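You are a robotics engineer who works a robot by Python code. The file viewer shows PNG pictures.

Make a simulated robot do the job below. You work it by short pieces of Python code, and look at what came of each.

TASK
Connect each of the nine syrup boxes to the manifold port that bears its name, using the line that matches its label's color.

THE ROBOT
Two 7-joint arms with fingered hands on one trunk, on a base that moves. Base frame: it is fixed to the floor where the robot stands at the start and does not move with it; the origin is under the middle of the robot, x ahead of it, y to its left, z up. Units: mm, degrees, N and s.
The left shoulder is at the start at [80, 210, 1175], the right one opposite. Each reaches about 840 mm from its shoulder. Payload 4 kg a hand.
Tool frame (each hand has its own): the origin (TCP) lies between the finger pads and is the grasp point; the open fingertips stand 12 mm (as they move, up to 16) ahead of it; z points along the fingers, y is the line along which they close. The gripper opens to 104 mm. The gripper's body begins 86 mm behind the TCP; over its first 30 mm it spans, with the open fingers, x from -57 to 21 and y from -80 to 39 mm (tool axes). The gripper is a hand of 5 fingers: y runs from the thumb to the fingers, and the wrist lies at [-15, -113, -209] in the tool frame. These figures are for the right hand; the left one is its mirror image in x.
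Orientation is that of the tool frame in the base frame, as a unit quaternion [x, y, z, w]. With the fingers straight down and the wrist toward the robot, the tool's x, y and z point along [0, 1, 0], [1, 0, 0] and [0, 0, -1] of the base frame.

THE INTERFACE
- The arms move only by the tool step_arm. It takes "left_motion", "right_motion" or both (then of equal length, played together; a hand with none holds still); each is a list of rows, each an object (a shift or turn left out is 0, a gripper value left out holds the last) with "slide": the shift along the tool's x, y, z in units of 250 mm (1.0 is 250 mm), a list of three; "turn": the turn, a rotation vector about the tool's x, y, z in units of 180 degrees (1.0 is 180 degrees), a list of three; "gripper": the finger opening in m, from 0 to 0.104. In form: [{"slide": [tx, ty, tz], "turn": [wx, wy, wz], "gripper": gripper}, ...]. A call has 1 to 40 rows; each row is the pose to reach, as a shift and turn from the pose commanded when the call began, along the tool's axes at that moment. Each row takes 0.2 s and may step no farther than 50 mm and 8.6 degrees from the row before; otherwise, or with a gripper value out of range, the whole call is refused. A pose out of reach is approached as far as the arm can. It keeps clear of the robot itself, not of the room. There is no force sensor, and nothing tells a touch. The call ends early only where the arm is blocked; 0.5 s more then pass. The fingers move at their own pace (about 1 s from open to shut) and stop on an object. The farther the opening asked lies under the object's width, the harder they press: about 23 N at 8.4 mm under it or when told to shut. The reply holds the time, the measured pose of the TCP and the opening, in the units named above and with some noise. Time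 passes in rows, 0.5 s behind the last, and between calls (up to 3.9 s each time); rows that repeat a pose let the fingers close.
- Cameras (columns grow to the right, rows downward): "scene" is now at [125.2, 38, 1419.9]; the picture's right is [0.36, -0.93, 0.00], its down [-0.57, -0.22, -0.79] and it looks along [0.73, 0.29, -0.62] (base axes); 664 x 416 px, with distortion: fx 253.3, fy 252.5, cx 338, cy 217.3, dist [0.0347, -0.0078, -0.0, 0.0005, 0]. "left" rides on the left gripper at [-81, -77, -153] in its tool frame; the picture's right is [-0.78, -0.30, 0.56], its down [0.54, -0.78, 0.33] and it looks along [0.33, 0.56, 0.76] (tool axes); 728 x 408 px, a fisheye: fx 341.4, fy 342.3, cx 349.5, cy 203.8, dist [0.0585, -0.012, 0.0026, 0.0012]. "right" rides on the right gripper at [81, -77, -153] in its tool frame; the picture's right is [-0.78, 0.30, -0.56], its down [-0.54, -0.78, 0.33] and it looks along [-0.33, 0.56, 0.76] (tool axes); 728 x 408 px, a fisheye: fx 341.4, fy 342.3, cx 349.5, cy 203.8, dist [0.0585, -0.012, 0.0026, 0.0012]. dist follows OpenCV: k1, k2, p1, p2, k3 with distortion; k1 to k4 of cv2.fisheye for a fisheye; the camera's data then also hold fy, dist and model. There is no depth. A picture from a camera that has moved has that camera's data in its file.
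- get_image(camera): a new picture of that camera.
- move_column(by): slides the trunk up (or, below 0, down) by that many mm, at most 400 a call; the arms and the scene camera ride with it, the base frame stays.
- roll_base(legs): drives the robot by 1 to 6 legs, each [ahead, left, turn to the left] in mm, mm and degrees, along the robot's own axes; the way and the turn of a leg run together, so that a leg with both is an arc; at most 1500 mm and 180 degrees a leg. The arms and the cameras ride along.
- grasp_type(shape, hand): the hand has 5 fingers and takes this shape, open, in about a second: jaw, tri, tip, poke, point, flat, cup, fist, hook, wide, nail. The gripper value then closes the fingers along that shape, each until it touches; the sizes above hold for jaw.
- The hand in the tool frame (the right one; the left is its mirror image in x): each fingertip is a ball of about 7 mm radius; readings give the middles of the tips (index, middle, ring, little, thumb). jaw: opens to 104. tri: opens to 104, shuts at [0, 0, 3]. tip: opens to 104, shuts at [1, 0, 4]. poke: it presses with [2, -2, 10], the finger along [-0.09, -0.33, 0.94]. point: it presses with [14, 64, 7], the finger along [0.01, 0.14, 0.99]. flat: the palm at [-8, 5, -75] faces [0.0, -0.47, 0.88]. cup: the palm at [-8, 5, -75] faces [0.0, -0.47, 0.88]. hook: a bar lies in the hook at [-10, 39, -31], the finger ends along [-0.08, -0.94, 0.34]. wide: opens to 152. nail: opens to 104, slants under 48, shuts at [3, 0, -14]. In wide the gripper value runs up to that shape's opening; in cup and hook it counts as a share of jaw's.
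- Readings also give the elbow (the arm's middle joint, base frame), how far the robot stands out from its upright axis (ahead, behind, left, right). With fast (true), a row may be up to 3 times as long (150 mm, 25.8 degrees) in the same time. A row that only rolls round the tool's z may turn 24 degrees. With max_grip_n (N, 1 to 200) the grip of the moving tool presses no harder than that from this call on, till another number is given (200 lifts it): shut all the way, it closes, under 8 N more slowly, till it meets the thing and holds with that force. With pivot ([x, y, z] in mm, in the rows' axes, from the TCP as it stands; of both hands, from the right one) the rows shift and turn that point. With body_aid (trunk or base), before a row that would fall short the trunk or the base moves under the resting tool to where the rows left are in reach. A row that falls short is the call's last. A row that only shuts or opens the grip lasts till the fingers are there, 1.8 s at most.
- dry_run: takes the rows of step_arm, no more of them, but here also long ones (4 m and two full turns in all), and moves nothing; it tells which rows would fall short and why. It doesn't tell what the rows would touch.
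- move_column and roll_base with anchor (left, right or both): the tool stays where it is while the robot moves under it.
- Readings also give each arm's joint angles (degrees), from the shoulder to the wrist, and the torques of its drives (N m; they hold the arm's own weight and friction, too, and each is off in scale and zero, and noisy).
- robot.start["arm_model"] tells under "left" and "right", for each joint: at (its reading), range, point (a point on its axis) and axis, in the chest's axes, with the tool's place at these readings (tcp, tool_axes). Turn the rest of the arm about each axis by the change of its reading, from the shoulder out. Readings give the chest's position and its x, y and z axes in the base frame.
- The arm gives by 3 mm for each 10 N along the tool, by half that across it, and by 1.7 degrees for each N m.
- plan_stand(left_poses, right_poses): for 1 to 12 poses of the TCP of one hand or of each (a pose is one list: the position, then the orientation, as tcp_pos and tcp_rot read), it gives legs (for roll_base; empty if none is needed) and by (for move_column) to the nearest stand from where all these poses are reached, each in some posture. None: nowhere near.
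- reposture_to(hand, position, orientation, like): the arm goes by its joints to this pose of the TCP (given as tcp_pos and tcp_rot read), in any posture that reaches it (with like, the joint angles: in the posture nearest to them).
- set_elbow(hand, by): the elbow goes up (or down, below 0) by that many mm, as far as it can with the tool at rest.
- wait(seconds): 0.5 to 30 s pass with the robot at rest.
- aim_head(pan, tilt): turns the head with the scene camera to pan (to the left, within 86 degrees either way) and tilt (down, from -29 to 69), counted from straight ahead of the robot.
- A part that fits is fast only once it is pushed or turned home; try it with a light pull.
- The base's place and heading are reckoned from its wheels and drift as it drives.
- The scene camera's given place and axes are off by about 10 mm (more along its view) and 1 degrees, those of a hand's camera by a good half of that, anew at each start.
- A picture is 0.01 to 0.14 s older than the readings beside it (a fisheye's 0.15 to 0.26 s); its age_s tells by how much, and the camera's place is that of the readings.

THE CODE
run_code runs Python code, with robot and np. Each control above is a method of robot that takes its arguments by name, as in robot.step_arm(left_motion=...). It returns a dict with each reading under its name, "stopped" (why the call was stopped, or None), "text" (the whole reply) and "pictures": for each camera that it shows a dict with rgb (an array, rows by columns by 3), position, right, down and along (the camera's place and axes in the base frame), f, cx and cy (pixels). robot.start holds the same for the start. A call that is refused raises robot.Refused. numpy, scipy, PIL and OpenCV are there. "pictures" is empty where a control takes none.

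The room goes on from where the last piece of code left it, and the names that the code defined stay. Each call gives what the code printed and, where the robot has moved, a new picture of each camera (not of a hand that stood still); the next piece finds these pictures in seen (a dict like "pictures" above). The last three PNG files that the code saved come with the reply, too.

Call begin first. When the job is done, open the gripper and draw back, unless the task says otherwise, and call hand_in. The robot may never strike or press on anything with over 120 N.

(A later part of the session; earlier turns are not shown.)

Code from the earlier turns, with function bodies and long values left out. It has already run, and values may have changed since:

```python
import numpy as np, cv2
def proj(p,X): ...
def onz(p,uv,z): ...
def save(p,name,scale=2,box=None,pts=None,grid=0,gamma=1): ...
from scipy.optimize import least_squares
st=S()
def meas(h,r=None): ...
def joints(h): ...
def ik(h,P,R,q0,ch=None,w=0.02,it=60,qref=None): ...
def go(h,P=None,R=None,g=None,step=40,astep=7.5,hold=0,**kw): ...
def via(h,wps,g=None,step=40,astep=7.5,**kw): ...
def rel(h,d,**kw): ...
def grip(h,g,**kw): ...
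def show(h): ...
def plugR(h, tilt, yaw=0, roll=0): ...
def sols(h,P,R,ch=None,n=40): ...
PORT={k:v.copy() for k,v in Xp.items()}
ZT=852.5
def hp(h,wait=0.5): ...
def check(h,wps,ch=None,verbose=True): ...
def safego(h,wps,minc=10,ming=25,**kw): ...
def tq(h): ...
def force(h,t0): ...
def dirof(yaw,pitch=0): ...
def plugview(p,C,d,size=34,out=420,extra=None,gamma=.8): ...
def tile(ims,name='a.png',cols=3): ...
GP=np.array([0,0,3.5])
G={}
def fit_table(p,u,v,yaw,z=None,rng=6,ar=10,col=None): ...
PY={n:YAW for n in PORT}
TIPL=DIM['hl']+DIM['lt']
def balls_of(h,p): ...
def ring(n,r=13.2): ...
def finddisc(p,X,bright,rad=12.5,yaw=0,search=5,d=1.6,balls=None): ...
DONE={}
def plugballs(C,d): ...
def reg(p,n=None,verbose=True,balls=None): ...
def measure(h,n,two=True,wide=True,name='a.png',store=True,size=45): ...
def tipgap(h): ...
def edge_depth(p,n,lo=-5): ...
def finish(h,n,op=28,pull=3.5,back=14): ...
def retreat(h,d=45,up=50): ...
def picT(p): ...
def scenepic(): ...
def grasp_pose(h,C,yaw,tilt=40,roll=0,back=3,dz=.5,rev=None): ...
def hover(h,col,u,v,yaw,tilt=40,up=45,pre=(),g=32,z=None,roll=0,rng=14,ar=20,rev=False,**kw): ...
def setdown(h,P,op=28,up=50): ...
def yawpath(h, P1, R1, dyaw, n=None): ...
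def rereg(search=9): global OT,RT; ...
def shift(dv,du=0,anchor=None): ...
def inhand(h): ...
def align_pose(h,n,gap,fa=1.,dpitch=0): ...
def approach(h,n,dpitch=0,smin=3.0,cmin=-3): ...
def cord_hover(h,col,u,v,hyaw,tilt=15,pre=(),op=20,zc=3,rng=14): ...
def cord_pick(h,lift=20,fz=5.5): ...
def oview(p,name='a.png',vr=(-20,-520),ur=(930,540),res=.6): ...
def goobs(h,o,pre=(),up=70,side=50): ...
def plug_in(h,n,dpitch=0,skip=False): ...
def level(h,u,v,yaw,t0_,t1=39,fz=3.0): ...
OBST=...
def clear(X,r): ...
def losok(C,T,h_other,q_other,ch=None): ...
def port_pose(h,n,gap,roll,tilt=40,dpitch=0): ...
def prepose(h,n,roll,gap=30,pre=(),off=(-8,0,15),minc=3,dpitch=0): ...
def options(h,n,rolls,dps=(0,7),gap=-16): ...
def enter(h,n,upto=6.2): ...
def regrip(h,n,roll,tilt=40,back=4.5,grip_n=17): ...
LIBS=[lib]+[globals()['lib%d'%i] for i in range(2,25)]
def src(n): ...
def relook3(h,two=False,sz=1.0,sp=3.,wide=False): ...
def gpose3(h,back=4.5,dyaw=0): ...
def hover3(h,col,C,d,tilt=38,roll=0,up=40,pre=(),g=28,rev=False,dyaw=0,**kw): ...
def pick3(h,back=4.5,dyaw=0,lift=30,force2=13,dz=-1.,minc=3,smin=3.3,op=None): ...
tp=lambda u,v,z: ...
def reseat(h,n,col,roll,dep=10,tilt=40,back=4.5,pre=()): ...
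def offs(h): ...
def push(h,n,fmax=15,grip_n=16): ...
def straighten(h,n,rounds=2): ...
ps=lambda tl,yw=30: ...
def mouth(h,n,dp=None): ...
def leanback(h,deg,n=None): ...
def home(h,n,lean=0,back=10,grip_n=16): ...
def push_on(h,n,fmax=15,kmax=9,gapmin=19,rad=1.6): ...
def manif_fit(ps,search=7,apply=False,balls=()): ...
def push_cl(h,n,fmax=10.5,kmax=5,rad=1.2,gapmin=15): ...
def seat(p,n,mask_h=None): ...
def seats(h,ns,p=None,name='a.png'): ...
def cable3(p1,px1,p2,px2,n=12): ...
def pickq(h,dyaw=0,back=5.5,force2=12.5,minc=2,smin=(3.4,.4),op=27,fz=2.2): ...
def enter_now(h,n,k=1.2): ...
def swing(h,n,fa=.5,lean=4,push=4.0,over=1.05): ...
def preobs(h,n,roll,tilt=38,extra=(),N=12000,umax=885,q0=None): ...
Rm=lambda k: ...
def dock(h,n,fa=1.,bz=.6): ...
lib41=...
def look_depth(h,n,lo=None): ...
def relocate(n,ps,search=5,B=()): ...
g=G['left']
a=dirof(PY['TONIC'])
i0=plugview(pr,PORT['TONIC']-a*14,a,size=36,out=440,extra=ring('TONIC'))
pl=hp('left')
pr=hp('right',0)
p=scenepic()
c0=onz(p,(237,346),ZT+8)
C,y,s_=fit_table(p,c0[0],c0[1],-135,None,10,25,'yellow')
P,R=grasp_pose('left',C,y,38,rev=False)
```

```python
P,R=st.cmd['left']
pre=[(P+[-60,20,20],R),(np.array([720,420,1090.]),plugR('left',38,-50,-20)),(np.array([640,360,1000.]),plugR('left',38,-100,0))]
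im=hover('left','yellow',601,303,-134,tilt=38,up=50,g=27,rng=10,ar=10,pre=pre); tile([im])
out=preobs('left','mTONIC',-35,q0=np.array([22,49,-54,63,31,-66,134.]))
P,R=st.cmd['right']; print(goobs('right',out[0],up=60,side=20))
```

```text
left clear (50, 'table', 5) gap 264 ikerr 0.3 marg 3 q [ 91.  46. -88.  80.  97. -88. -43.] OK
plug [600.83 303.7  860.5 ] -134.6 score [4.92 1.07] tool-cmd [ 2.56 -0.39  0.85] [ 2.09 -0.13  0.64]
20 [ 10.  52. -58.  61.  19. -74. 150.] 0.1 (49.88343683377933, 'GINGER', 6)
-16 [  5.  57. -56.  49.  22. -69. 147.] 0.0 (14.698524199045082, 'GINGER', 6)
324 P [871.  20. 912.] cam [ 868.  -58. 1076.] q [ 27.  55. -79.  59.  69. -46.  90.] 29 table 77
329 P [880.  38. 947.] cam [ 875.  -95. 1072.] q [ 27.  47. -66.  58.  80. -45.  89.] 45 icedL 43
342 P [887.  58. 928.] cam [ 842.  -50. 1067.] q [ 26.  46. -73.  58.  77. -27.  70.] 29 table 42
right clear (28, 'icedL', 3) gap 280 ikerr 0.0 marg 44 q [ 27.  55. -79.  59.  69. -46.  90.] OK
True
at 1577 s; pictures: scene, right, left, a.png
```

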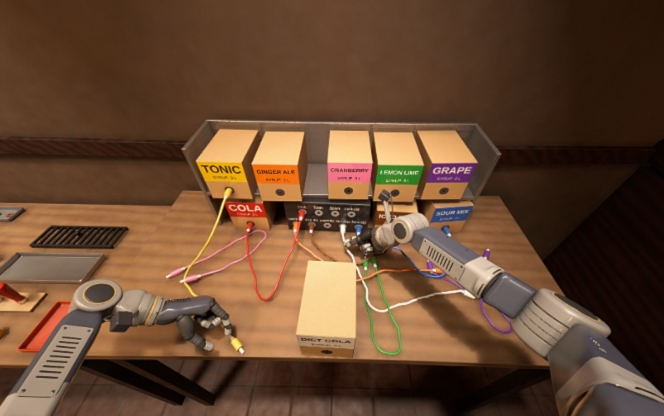

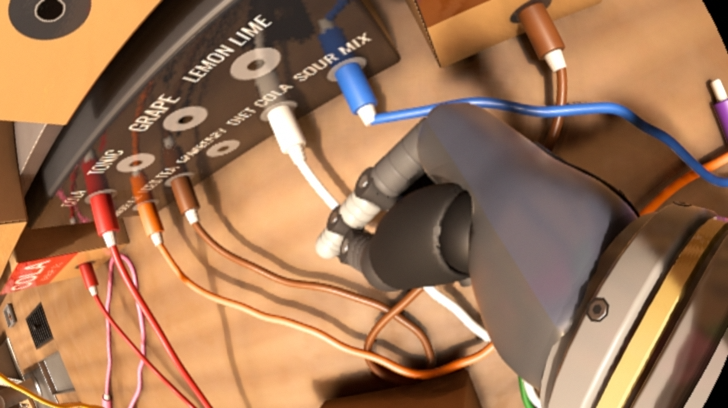

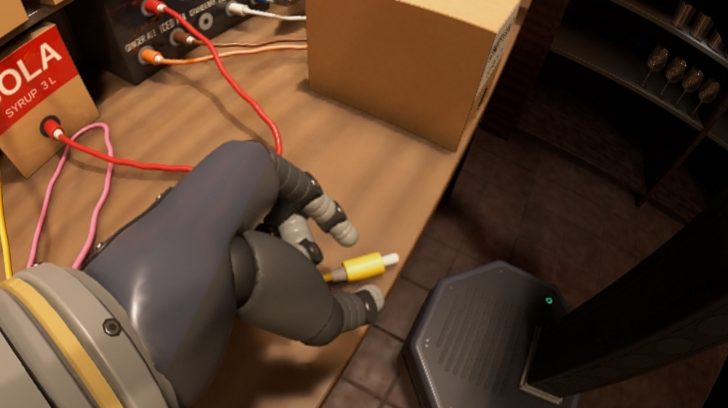

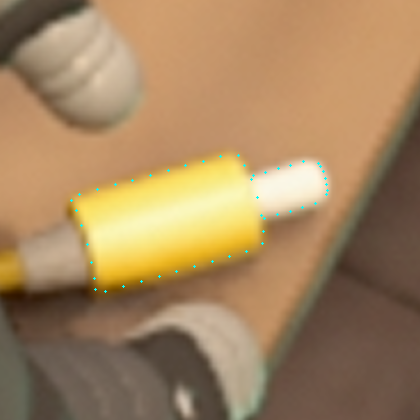

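```python
Pg,Rg=grasp_pose('left',G['left']['C'],G['left']['yaw'],38,back=6)
mid=[(np.array([650,275,925.]),plugR('left',38,-105,0)),(np.array([760,215,985.]),plugR('left',38,-55,-15)),(np.array([870,140,975.]),plugR('left',38,-18,-30))]
Rn=plugR('left',38,PY['mTONIC'],-35); Pn=PORT['mTONIC']-dirof(PY['mTONIC'])*47-Rn@GP
c=check('left',[(Pg+[0,0,20],Rg)]+mid+[(Pn+[-12,0,6],Rn),(Pn,Rn)])
if c[0] and c[1]>3 and c[2]>25:
    ok=pickq('left',back=6,force2=11.5); P,R=st.cmd['left']; g=G['left']
    P1,R1=port_pose('left','mTONIC',14,-35)
    if ok and safego('left',[(P+[5,0,25],R)]+mid+[(P1+[-12,0,6],R1),(P1,R1)],minc=0,step=22,astep=7.5):
        measure('left','mTONIC'); print(offs('left'))
```

```text
left clear (20, 'table', 5) gap 75 ikerr 0.0 marg 4 q [  7.  50. -51.  60.  14. -74. 146.] OK
plug [601.25 304.08 860.5 ] -134.0 score [4.82 1.1 ] tool-cmd [1.95 1.54 0.76] [ 0.67  0.86 -0.41]
plug [601.68 303.81 860.5 ] -133.8 score [4.82 1.09] tool-cmd [3.47 0.48 0.5 ] [ 2.18  0.65 -0.19]
F [-0.74 -0.52 -2.23] tips above axis -0.8 back 6.2 Ct [-5.32 -1.29  6.76]
gaps 27.1 {'out': -1.2, 'back': 5.5, 'skew': 0.5, 'gap': 26.4, 'mid': np.float64(-55.9)}
left clear (16, 'table', 5) gap 75 ikerr 0.3 marg 5 q [  8.  50. -51.  60.  14. -74. 146.] OK
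 reg left 6 seen [ 0.8  0.2  0.2 -0.   0.1 -0.1]; reg right 9 seen [ 1.2 -0.1 -0.7 -0.   0.1  0. ];
tip-port [-16.45  -8.88  -2.98] yaw/pitch -9.9 0.1 score [4.94, 4.57] Ct [-2.58 -0.81  9.06] dt [-0.71 -0.13  0.69] w 9.7
{'out': 1.7, 'back': 6.4, 'skew': -4.3, 'gap': 27.6, 'mid': np.float64(-56.9)}
at 1591 s; pictures: scene, left, a.png
```

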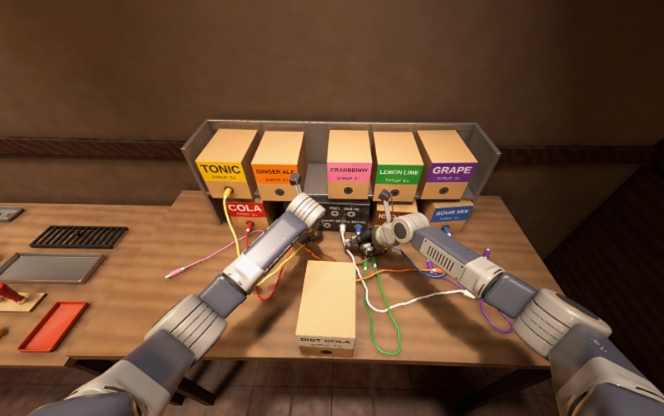

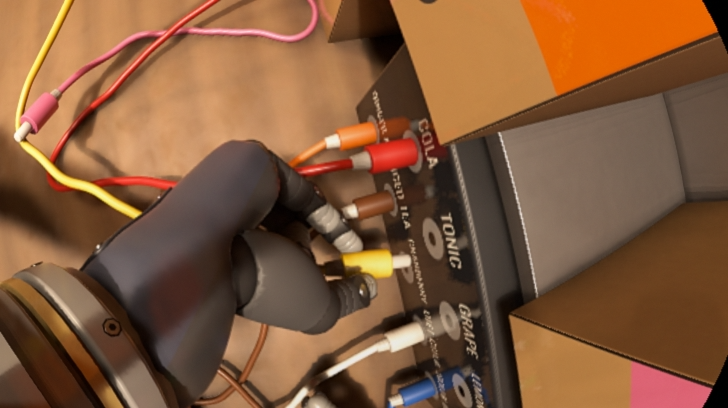

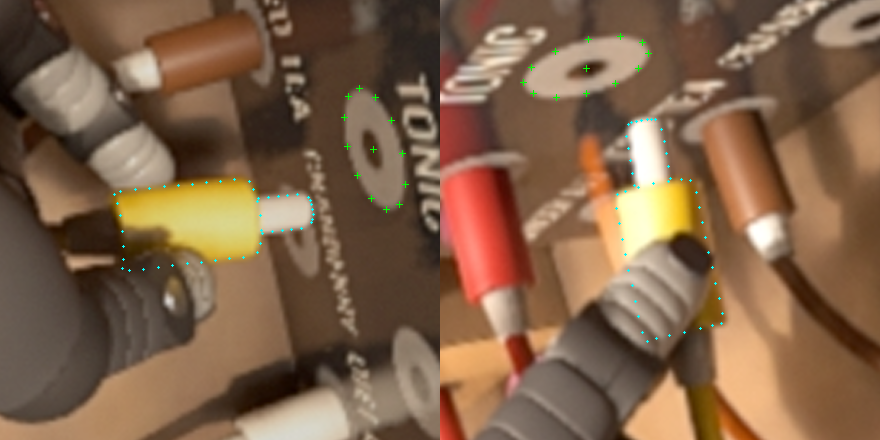

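```python
ok=dock('left','mTONIC',fa=.9); print(ok)
```

```text
turn share 0.9 final clearance (15.029153200657195, 'manif', 0) 78
 reg left 5 seen [ 0.6 -0.6  0.2  0.1  0.  -0.1]; reg right 8 seen [ 1.7 -0.4 -0.5 -0.1 -0.  -0. ];
tip-port [-4.6  -1.    0.81] yaw/pitch -1.5 0.6 score [5.02, 4.42] Ct [-2.13 -0.63  9.45] dt [-0.72 -0.14  0.68] w 9.7
enter [1.4  0.12 0.96]
enter2 [ 3.03 -0.42  0.9 ]
 reg left 4 seen [ 0.5  0.3  0.   0.   0.  -0. ]; reg right 8 seen [ 1.6 -0.1 -0.6 -0.   0.  -0. ];
tip-port [3.86 0.05 1.84] yaw/pitch -4.5 2.3 score [5.03, 4.31] Ct [-1.12 -1.06  8.45] dt [-0.7  -0.2   0.68] w 8.4
swing clearance (25.181641158979282, 'manif', 0)
swung [ 0.22 -0.68  2.4 ] (7.0, 37.6, 6.0)
{'out': 2.7, 'back': 4.4, 'skew': -4.0, 'gap': 25.7, 'mid': np.float64(-58.7)}
True
at 1607 s; pictures: scene, left, a.png
```

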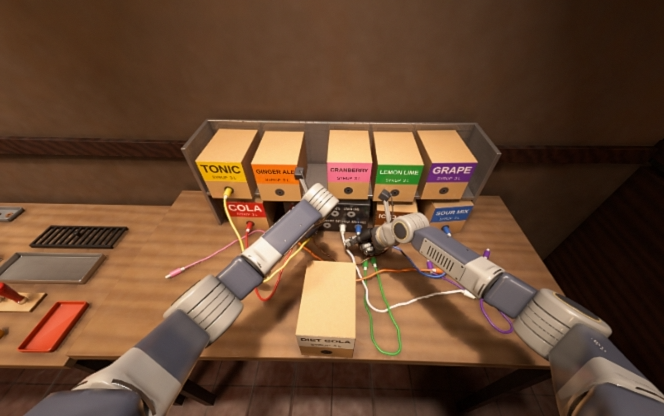

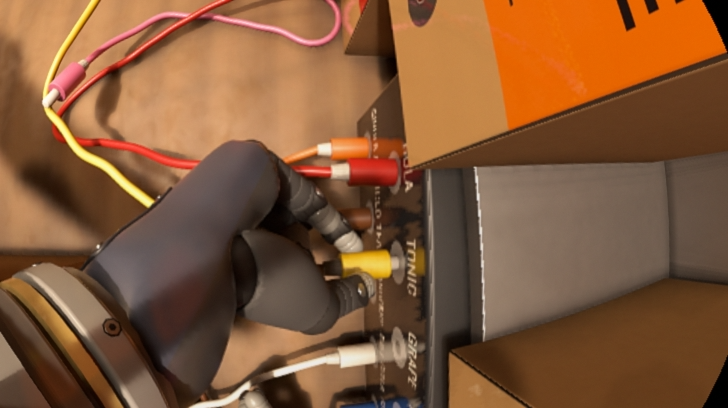

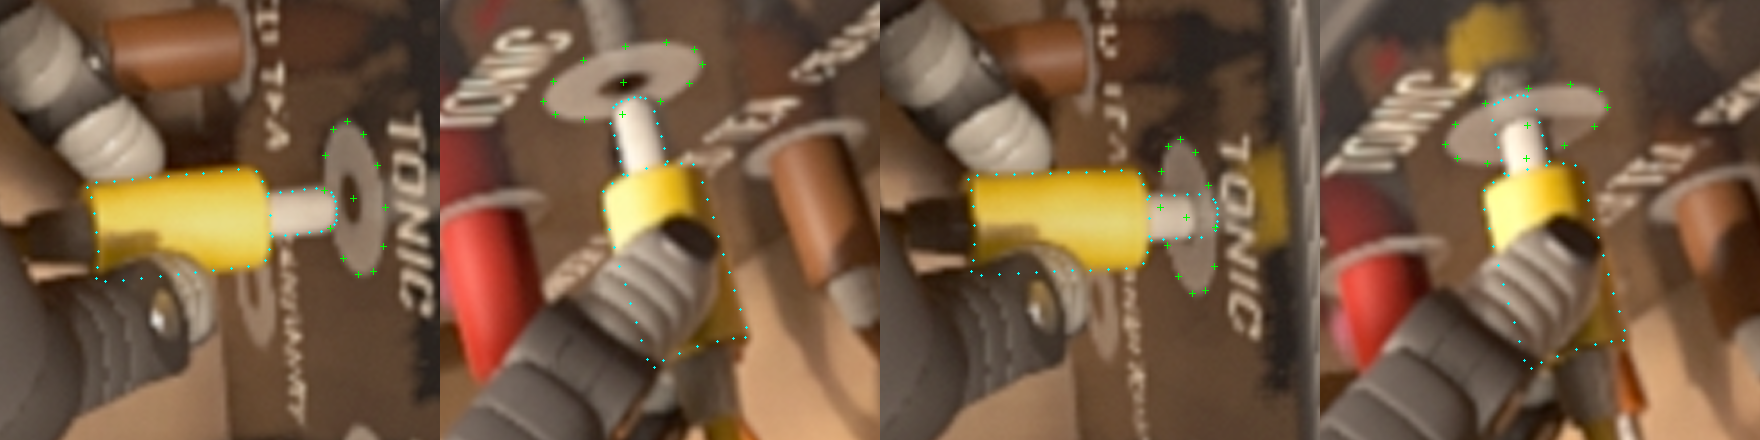

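```python
print(home('left','mTONIC',grip_n=14)); print(DONE)
```

```text
clearance (13.920266194386244, 'manif', 0)
0 [ 1.3 -0.8  2.3] (7.5, 38.9, 7.4) 24.6 -3.1
1 [ 5.8 -1.3  1.4] (8.0, 36.0, 8.9) 25.3 -4.5
2 [ 8.2 -2.1  1.5] (8.8, 35.4, 10.4) 25.3 -4.5
3 [ 9.6 -1.9 -0.1] (11.8, 50.6, 13.9) 26.7 -6.1
4 [ 8.7 -0.9  0.3] (12.8, 36.2, 14.7) 26.2 -5.4
seat [10.84 -0.99 -0.  ]
pull [-5.91  1.06  0.37] depth (12.5, 41.0, 11.9)
free depth (12.5, 41.5, 1.7)
True
{'COLA': 'red', 'mICED': 'brown', 'ICED': 'brown', 'SOUR': 'blue', 'mSOUR': 'blue', 'mDIET': 'white', 'mGINGER': 'orange', 'mCOLA': 'red', 'TONIC': 'yellow', 'mTONIC': 'yellow'}
at 1630 s; pictures: scene, left, a.png
```

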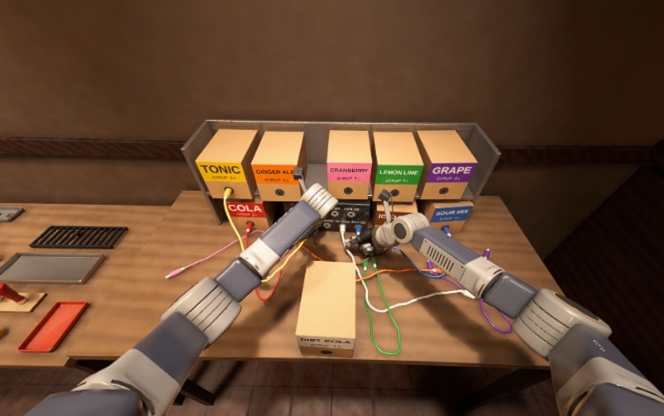

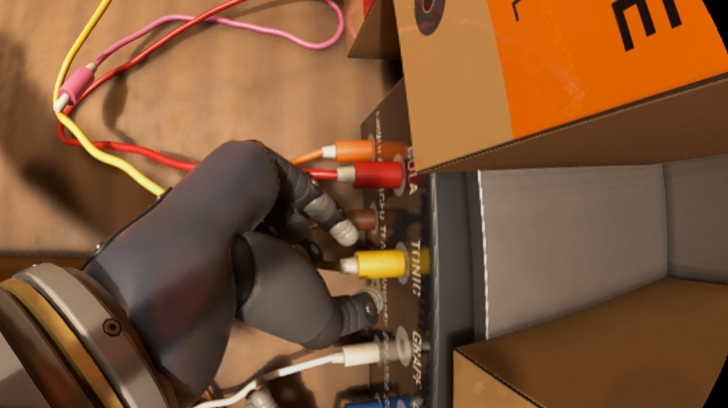

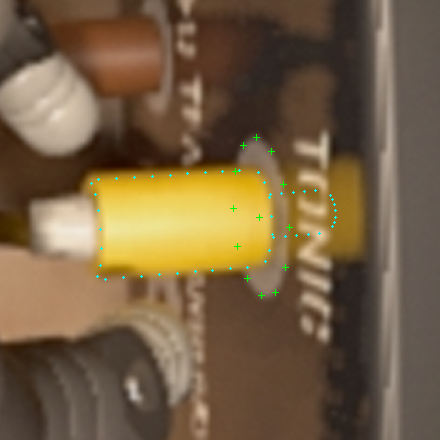

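```python
P,R=st.cmd['left']; print(safego('left',[(P+[-12,8,35],R),(P+[-45,20,100],R)],minc=0,step=15))
pl=hp('left'); pr=hp('right',0); x=manif_fit([pl,pr],search=4,balls=list(balls_of('left',pl)),apply=True)
seats('right',['mTONIC','mCOLA','mDIET','mSOUR'],pr)
P,R=st.cmd['right']; print(safego('right',[(P+[-10,-10,60],R),(P+[-60,-230,170],R)]))
P,R=st.cmd['left']; print(safego('left',[(np.array([800,330,1130.]),R),(np.array([760,620,1080.]),plugR('left',30,-20,0))]))
p=scenepic(); oview(p,'b.png',vr=(620,-540),ur=(1000,540),res=.75)
```

```text
left clear (14, 'manif', 1) gap 84 ikerr 0.0 marg 14 q [  8.  56. -47.  75.  13. -98. 155.] OK
True
[['COLA', 'GINGER', 'mCOLA', 'mCRAN', 'mDIET', 'mGINGER', 'mGRAPE', 'mICED', 'mLEMON', 'mSOUR', 'mTONIC'], ['COLA', 'mCOLA', 'mCRAN', 'mDIET', 'mGRAPE', 'mICED', 'mLEMON', 'mSOUR', 'mTONIC']]
manifold du,dv,dyaw [-0.12 -0.29  0.  ] res 0.16 cams [[-1.   0.6  0.6 -0.1  0.  -0.1]
 [ 1.7  0.  -0.8 -0.   0.1 -0. ]]
mTONIC front (12.25, 38.7) rear (11.0, 4.2) True
mCOLA front (12.5, 34.2) rear (11.75, 4.6) True
mDIET front (13.0, 32.4) rear (13.0, 3.1) True
mSOUR front (13.0, 29.2) rear (12.0, 4.6) True
right clear (36, 'icedL', 3) gap 109 ikerr 0.0 marg 41 q [ 62.  68. -71.  79.  88. -74.  74.] OK
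True
left clear (66, 'GINGER', 1) gap 297 ikerr 0.0 marg 1 q [ 79.  51. -50.  88.  29. -75.  61.] OK
True
at 1640 s; pictures: scene, right, left, a.png, b.png
```

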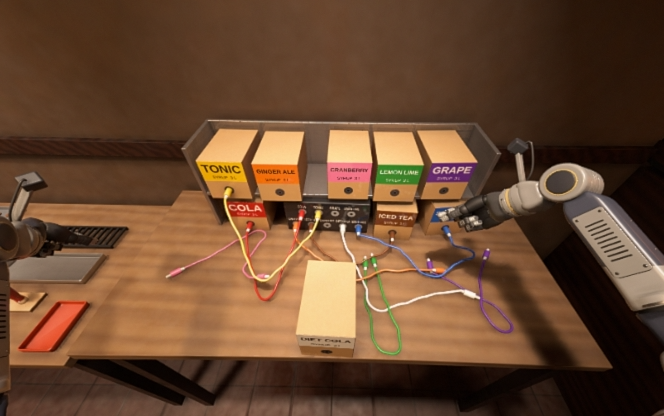

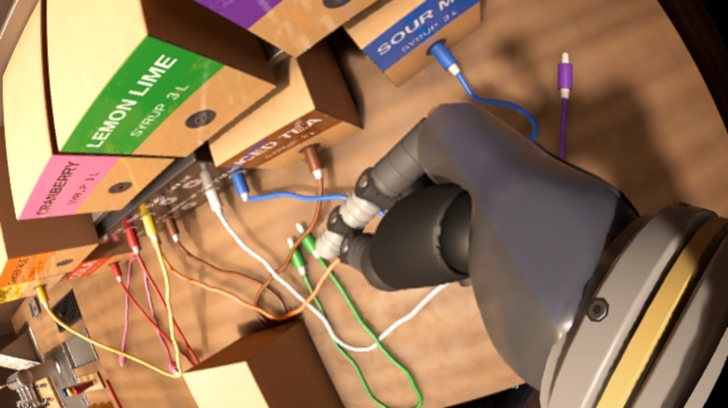

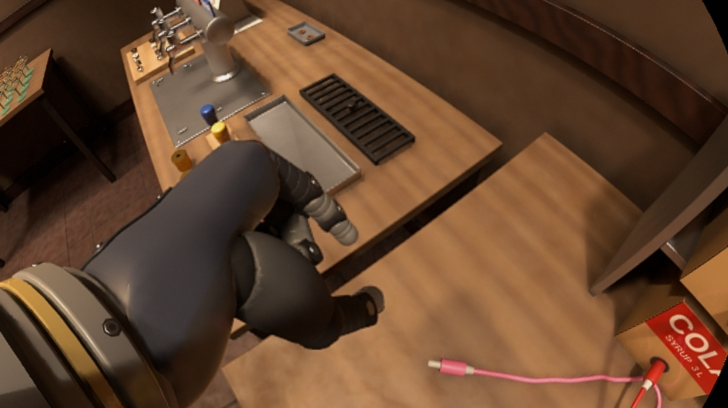

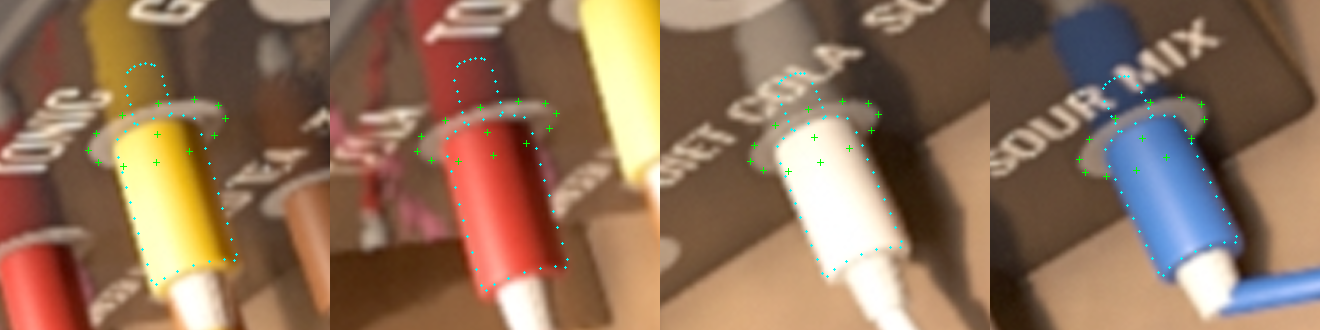

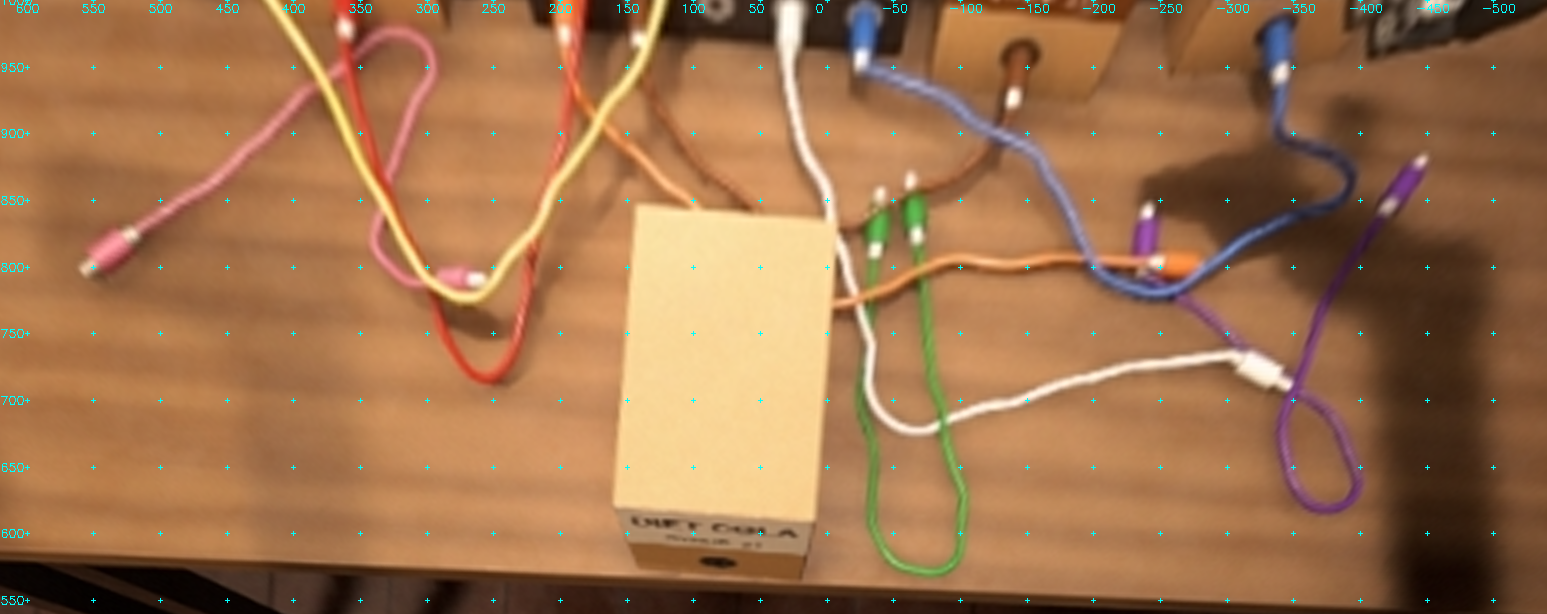

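```python
shift(145); rereg(5)
for nm_,(u,v,z,yw) in dict(g=(815,535,860,127),far=(720,910,950,110),mid=(640,680,900,150),end=(615,430,862,205)).items():
    P,R=grasp_pose('left',np.array([u,v,z]),yw,-15,rev=True); q,e=ik('left',P,R,joints('left')); print(nm_,q.round(),round(e,1))
im=hover('left','pink',815,535,127,tilt=-15,up=50,g=27,rev=True,rng=10,ar=15); tile([im])
p=scenepic(); oview(p,'b.png',vr=(1000,150),ur=(1000,540),res=.7)
```

```text
rereg [13, 0, 11] [-0.33  5.12 -0.06] res 0.13
chest [ 254.12  195.96 1293.1 ]
rereg [13, 0, 11] [-0.02  0.01  0.  ] res 0.11
g [ 43.  46. -75.  68.   5. -79.  60.] 0.1
far [ 77.  63. -63.  46.  51. -50. -21.] 0.1
mid [ 86.  35. -82.  95.  -3. -90.  52.] 0.3
end [  39.   58. -101.   80.   62. -114.  159.] 4.2
left clear (50, 'table', 0) gap 354 ikerr 0.0 marg 25 q [ 36.  51. -75.  74.   9. -90.  64.] OK
plug [811.28 533.23 860.5 ] 127.7 score [4.7  1.22] tool-cmd [ 5.02 -2.07 -0.29] [ 3.02 -2.08 -1.98]
at 1645 s; pictures: scene, right, left, a.png, b.png
```

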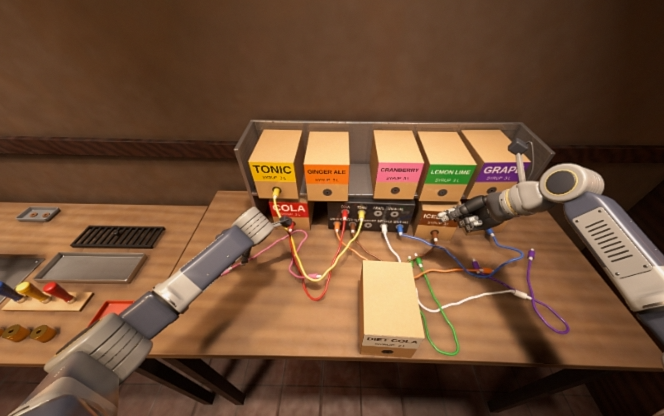

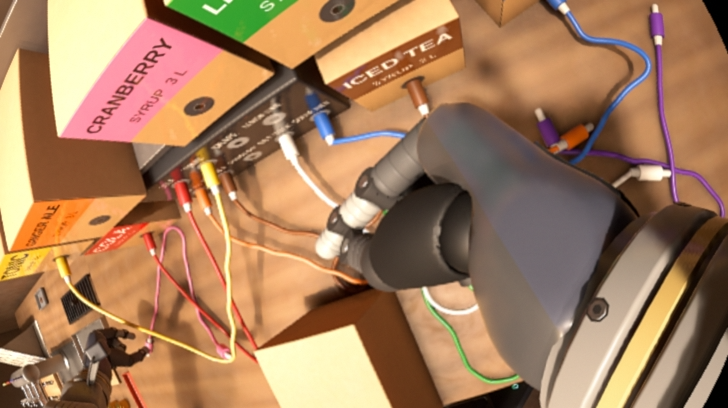

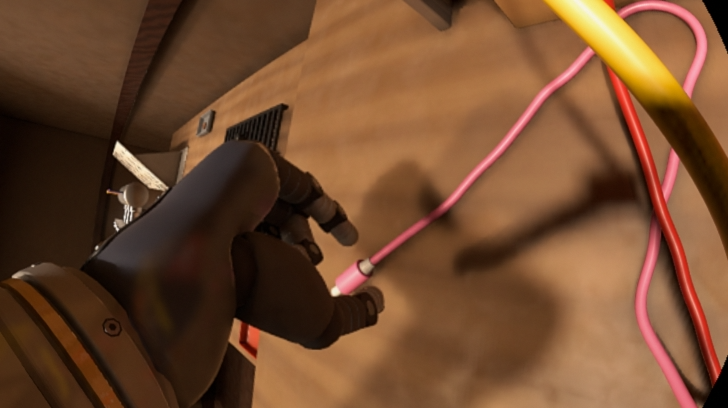

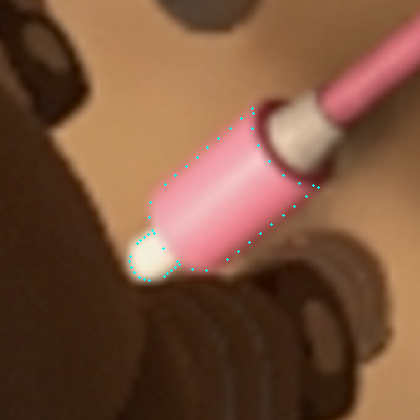

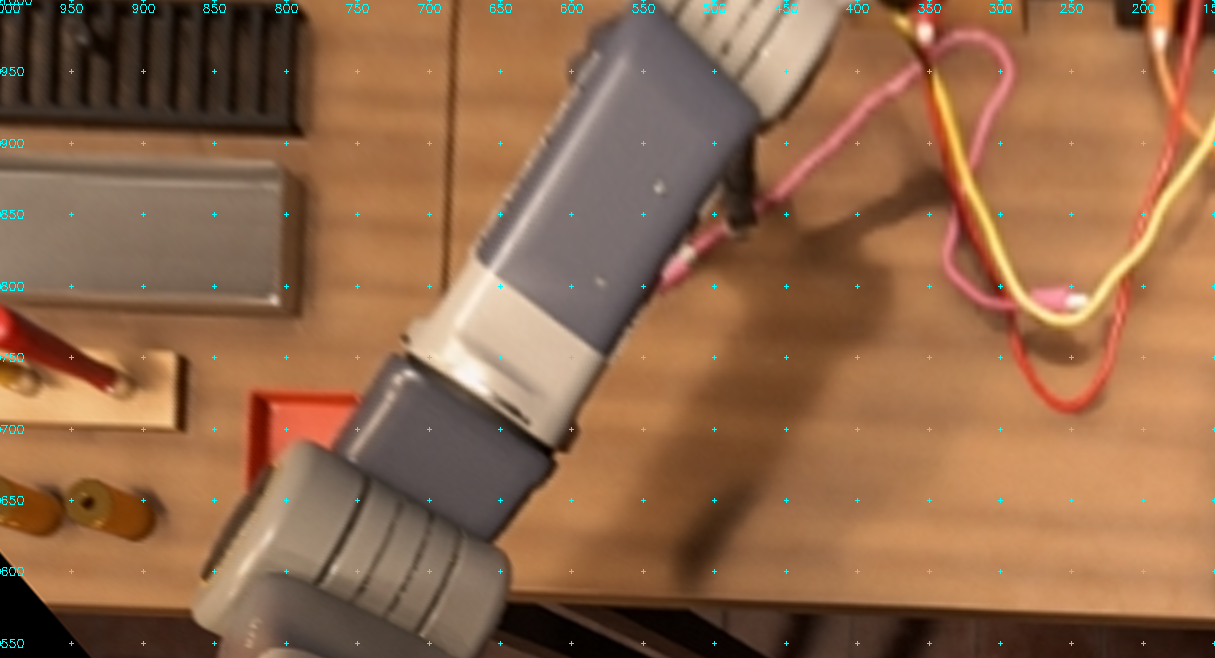

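```python
OBST['handles']=([690,870,850],[770,1200,1040]); OBST['bottles']=([610,885,850],[680,1150,980]); OBST['trays']=([595,745,850],[1000,1200,885])
g=G['left']; Rr=lambda yw,tl=-15:plugR('left',tl,yw+180)
far=[(np.array([795,600,900.]),Rr(122)),(np.array([785,720,1010.]),Rr(110)),(np.array([780,850,1130.]),Rr(100))]
back=[(np.array([690,720,1000.]),Rr(135)),(np.array([635,600,915.]),Rr(165)),(np.array([618,440,885.]),Rr(188,-5))]
c=check('left',far+back)
if c[0] and c[1]>10:
    ok=pickq('left',back=2,force2=9.5); P,R=st.cmd['left']
    print(via('left',[(P+[0,0,12],R)]+far,step=28),tipgap('left'))
    p=scenepic(); oview(p,'b.png',vr=(1000,150),ur=(1000,540),res=.7)
```

```text
left clear (20, 'table', 0) gap 348 ikerr 31.6 marg 1 q [ -10.    9.   -3.   97.  -37. -114.   95.] OK
plug [810.12 532.7  860.5 ] 127.0 score [3.82 0.83] tool-cmd [2.59 1.36 1.43] [1.24 1.65 1.03]
plug [810.32 529.8  860.5 ] 123.0 score [3.42 0.5 ] tool-cmd [1.61 1.45 2.99] [0.73 0.63 2.25]
F [ 0.54 -0.08 -3.35] tips above axis -0.9 back -1.2 Ct [-0.82 -0.87  2.31]
gaps 28.9 {'out': -1.6, 'back': -1.9, 'skew': 4.3, 'gap': 25.9, 'mid': np.float64(-55.0)}
True 26.565767446094984
at 1658 s; pictures: scene, left, b.png
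```

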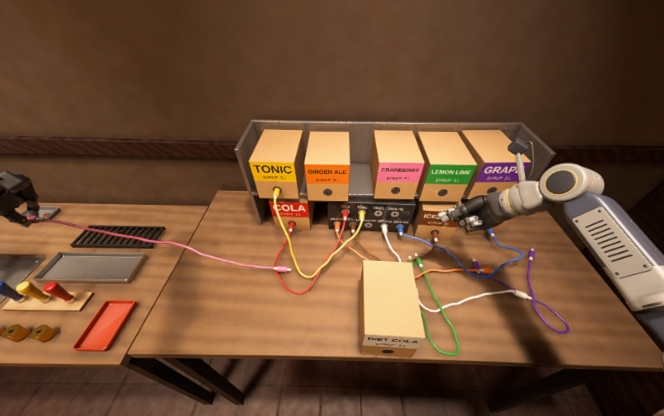

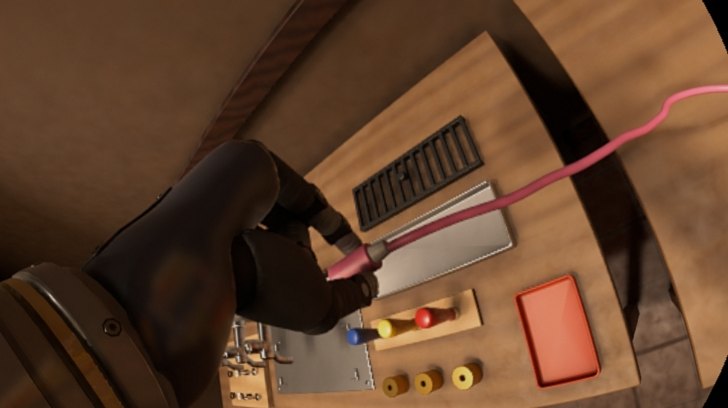

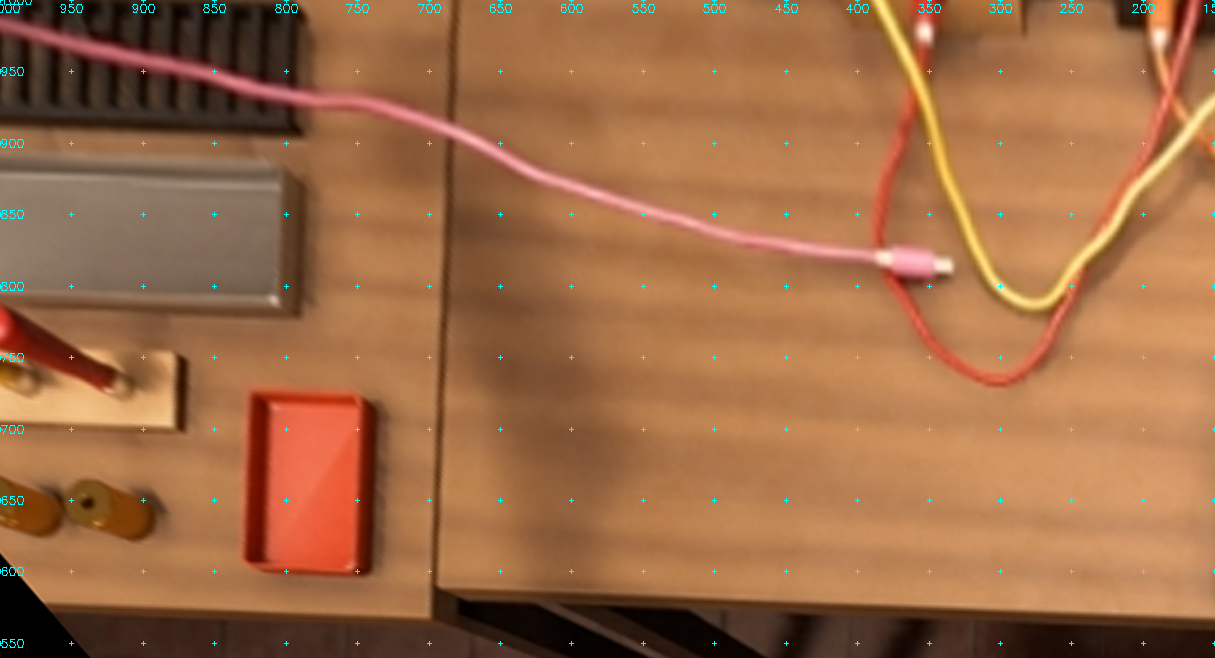

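```python
print(safego('left',[(np.array([770,870,1215.]),Rr(100))],step=15))
back=[(np.array([660,800,1100.]),Rr(122)),(np.array([590,680,990.]),Rr(152)),(np.array([590,560,925.]),Rr(175,-8))]
print(safego('left',back,step=22),tipgap('left'))
p=scenepic(); oview(p,'b.png',vr=(850,150),ur=(1000,500),res=.7); show('left')
```

```text
left clear (102, 'handles', 1) gap 527 ikerr 0.0 marg 33 q [ 70.  91. -55.  45.  65. -75. -25.] OK
True
left clear (57, 'table', 0) gap 473 ikerr 19.8 marg 1 q [  78.   51. -103.  111.   19. -114.  111.] OK
True 24.510609947530885
left P [589.85 560.3  923.6 ] cmdErr [-0.15  0.3  -1.4 ] aErr [ 0.03 -0.03  0.05] w 7.3 q [  76.7   56.8 -107.3  111.9   25.3 -115.1  117.9] elb [ 380.19  657.07 1129.8 ]
at 1666 s; pictures: scene, left, b.png
```

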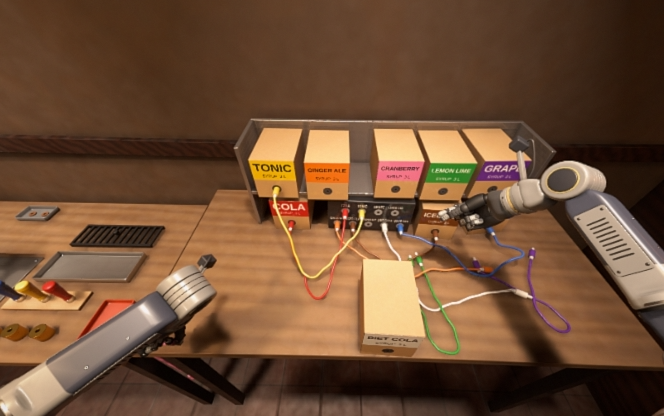

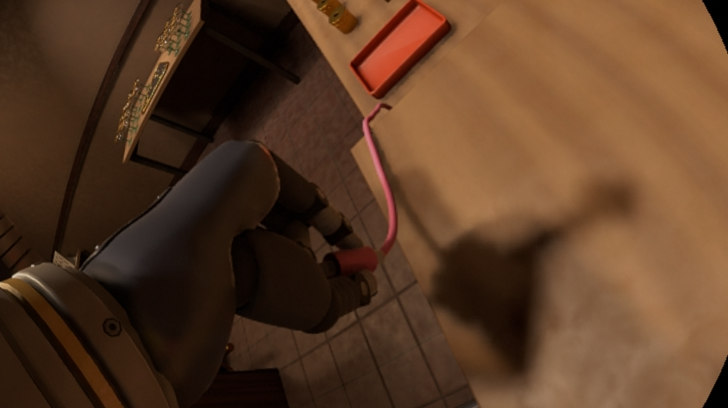

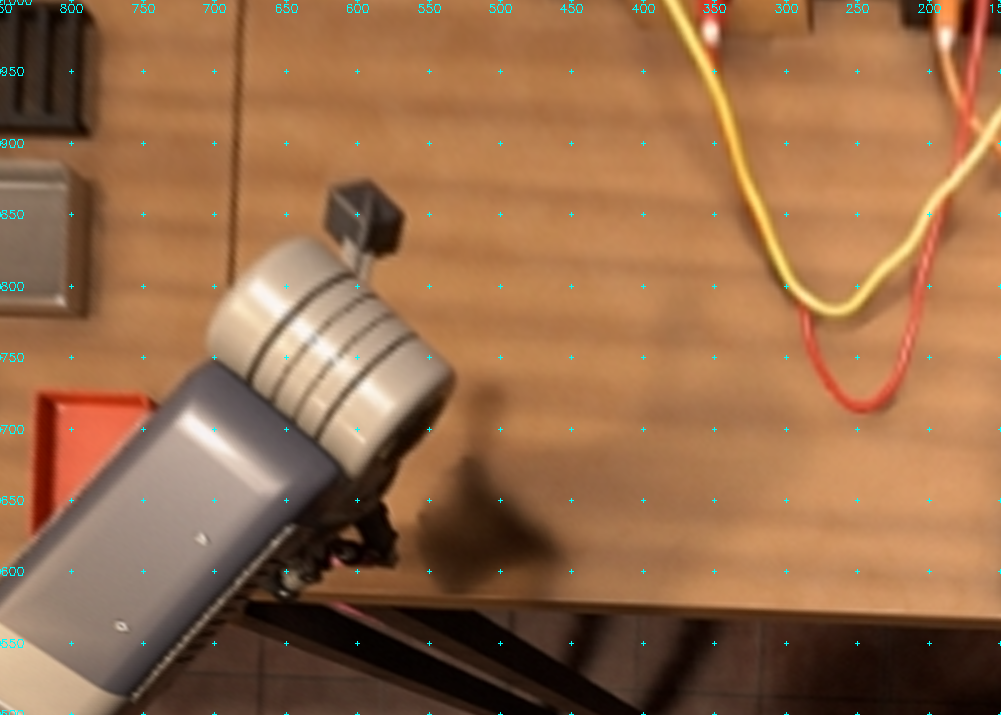

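```python
best=None
for yw,tl,u in ((185,10,660),(180,15,665),(175,15,670),(165,15,670),(160,10,680)):
    w=[(np.array([635,500,900.]),Rr((175+yw)/2,(tl-8)/2+4)),(np.array([u,370,885.]),Rr(yw,tl))]
    c=check('left',w)
    if c[0] and c[1]>5: best=w; break
if best:
    t0=tq('left'); print(via('left',best,step=20),tipgap('left'))
p=scenepic(); oview(p,'b.png',vr=(850,150),ur=(1000,500),res=.7); show('left')
```

```text
left clear (20, 'table', 0) gap 287 ikerr 1.4 marg 1 q [  29.   57. -105.   94.   39. -114.  170.] OK
True 24.3579555792353
left P [659.31 370.29 883.6 ] cmdErr [-0.69  0.29 -1.4 ] aErr [-0.11  0.05  0.19] w 5.8 q [  29.7   56.3 -104.4   94.8   38.  -115.2  169.2] elb [ 544.19  544.16 1124.3 ]
at 1674 s; pictures: scene, left, b.png
```

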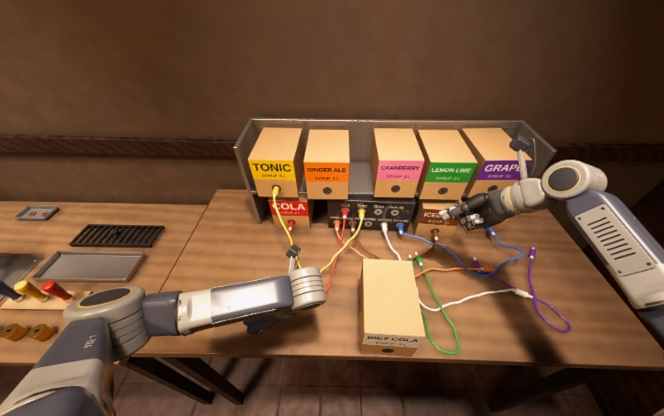

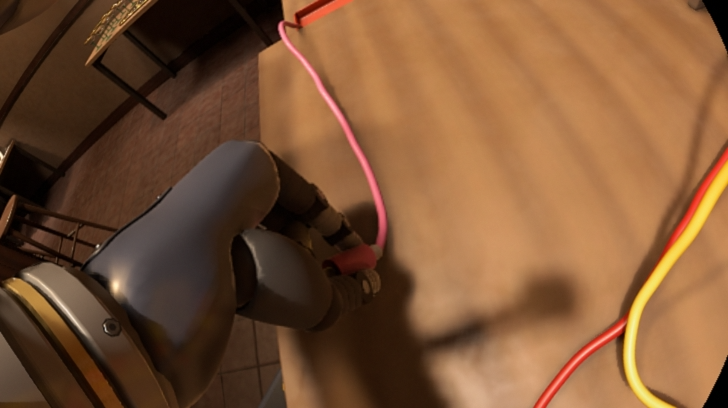

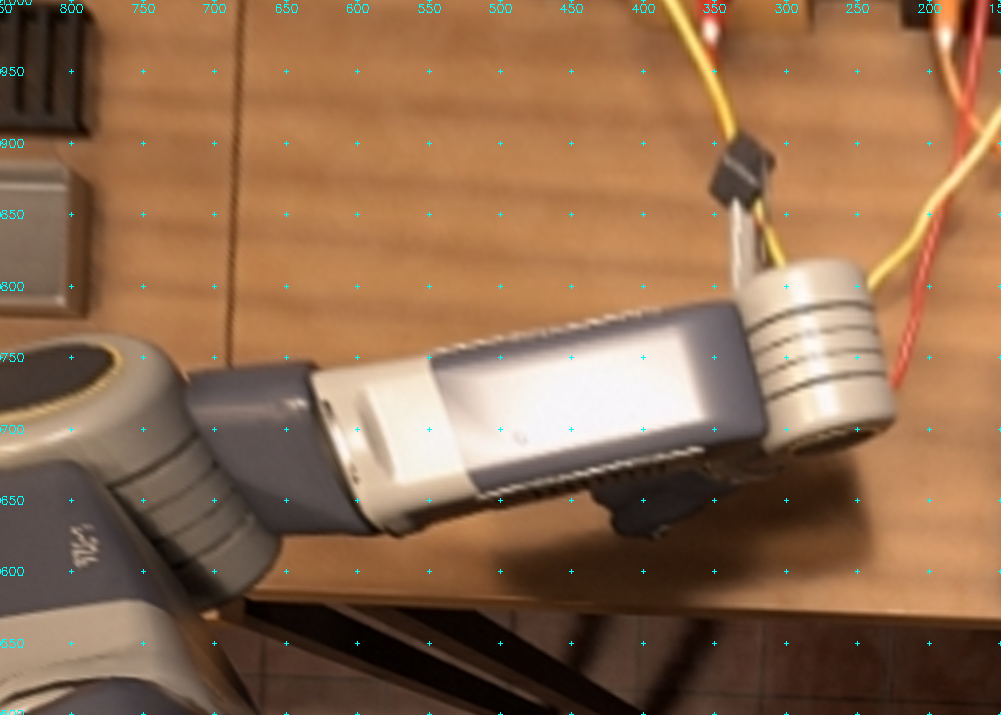

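```python
w=[(np.array([665,300,878.]),Rr(172,10))]
c=check('left',w)
if c[0] and c[1]>3:
    via('left',w,step=12); print(tipgap('left'))
    P,R=st.cmd['left']; t0=tq('left'); go('left',[P[0],P[1],ZT+14],R,step=4)
    for k in range(6):
        if force('left',t0)[2]<-2: break
        rel('left',[0,0,-1.5])
    print(force('left',t0),meas('left')[0]); grip('left',45); grip('left',45); p1=hp('left'); p2=hp('left',1.0)
    tile([plugview(p,np.array([665,300,861.]),dirof(180),size=90,out=500) for p in (p1,p2)])
```

```text
left clear (14, 'table', 0) gap 250 ikerr 0.3 marg 1 q [  17.   57. -104.   91.   37. -112.  165.] OK
25.119912420229493
[ 1.6   0.69 -2.3 ] [667.95 300.24 868.4 ]
at 1684 s; pictures: scene, left, a.png
```

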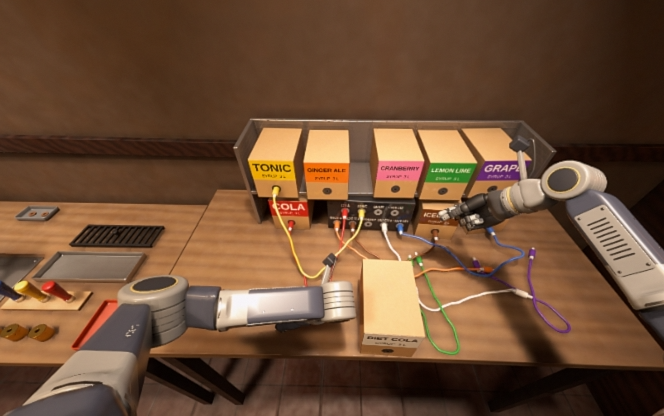

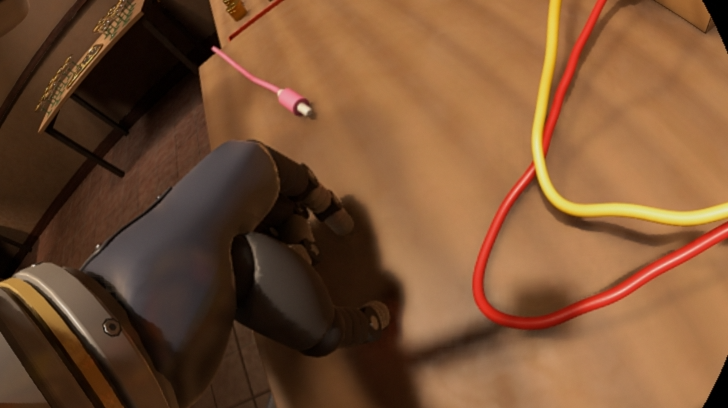

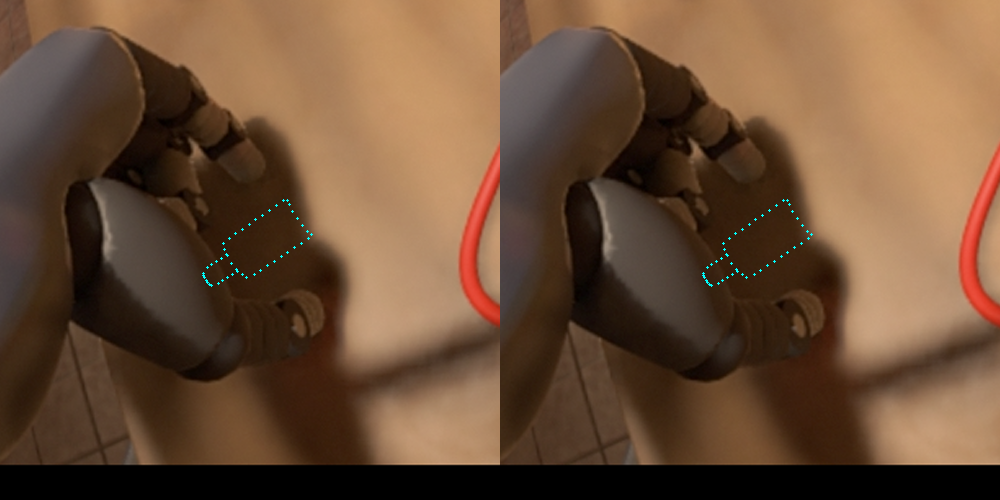

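```python
p3=hp('left',0); c0=onz(p3,(292,101),ZT+8); print(c0)
for p in (p1,p2,p3): print(fit_table(p,c0[0],c0[1],-75,None,12,25,'pink'))
print(onz(p3,(213,49),ZT+4),onz(p3,(250,78),ZT+4),onz(p3,(200,66),ZT))
save(p3,'a.png',scale=5,box=(170,10,350,140)); save(scenepic(),'b.png',scale=3,box=(40,280,340,416))
```

```text
[684.38 467.25 860.5 ]
(array([684.89, 467.67, 860.5 ]), np.float64(-77.17592106788197), (np.float64(4.213036683853957), np.float32(1.2649224)))
(array([684.01, 470.32, 860.5 ]), np.float64(-76.64819867027532), (np.float64(4.179370502735794), np.float32(1.3463058)))
(array([683.99, 470.22, 860.5 ]), np.float64(-76.50416167362437), (np.float64(4.101662136687586), np.float32(1.3438909)))
[625.63 704.39 856.5 ] [657.49 558.57 856.5 ] [596.   697.48 852.5 ]
at 1690 s; pictures: a.png, b.png
```

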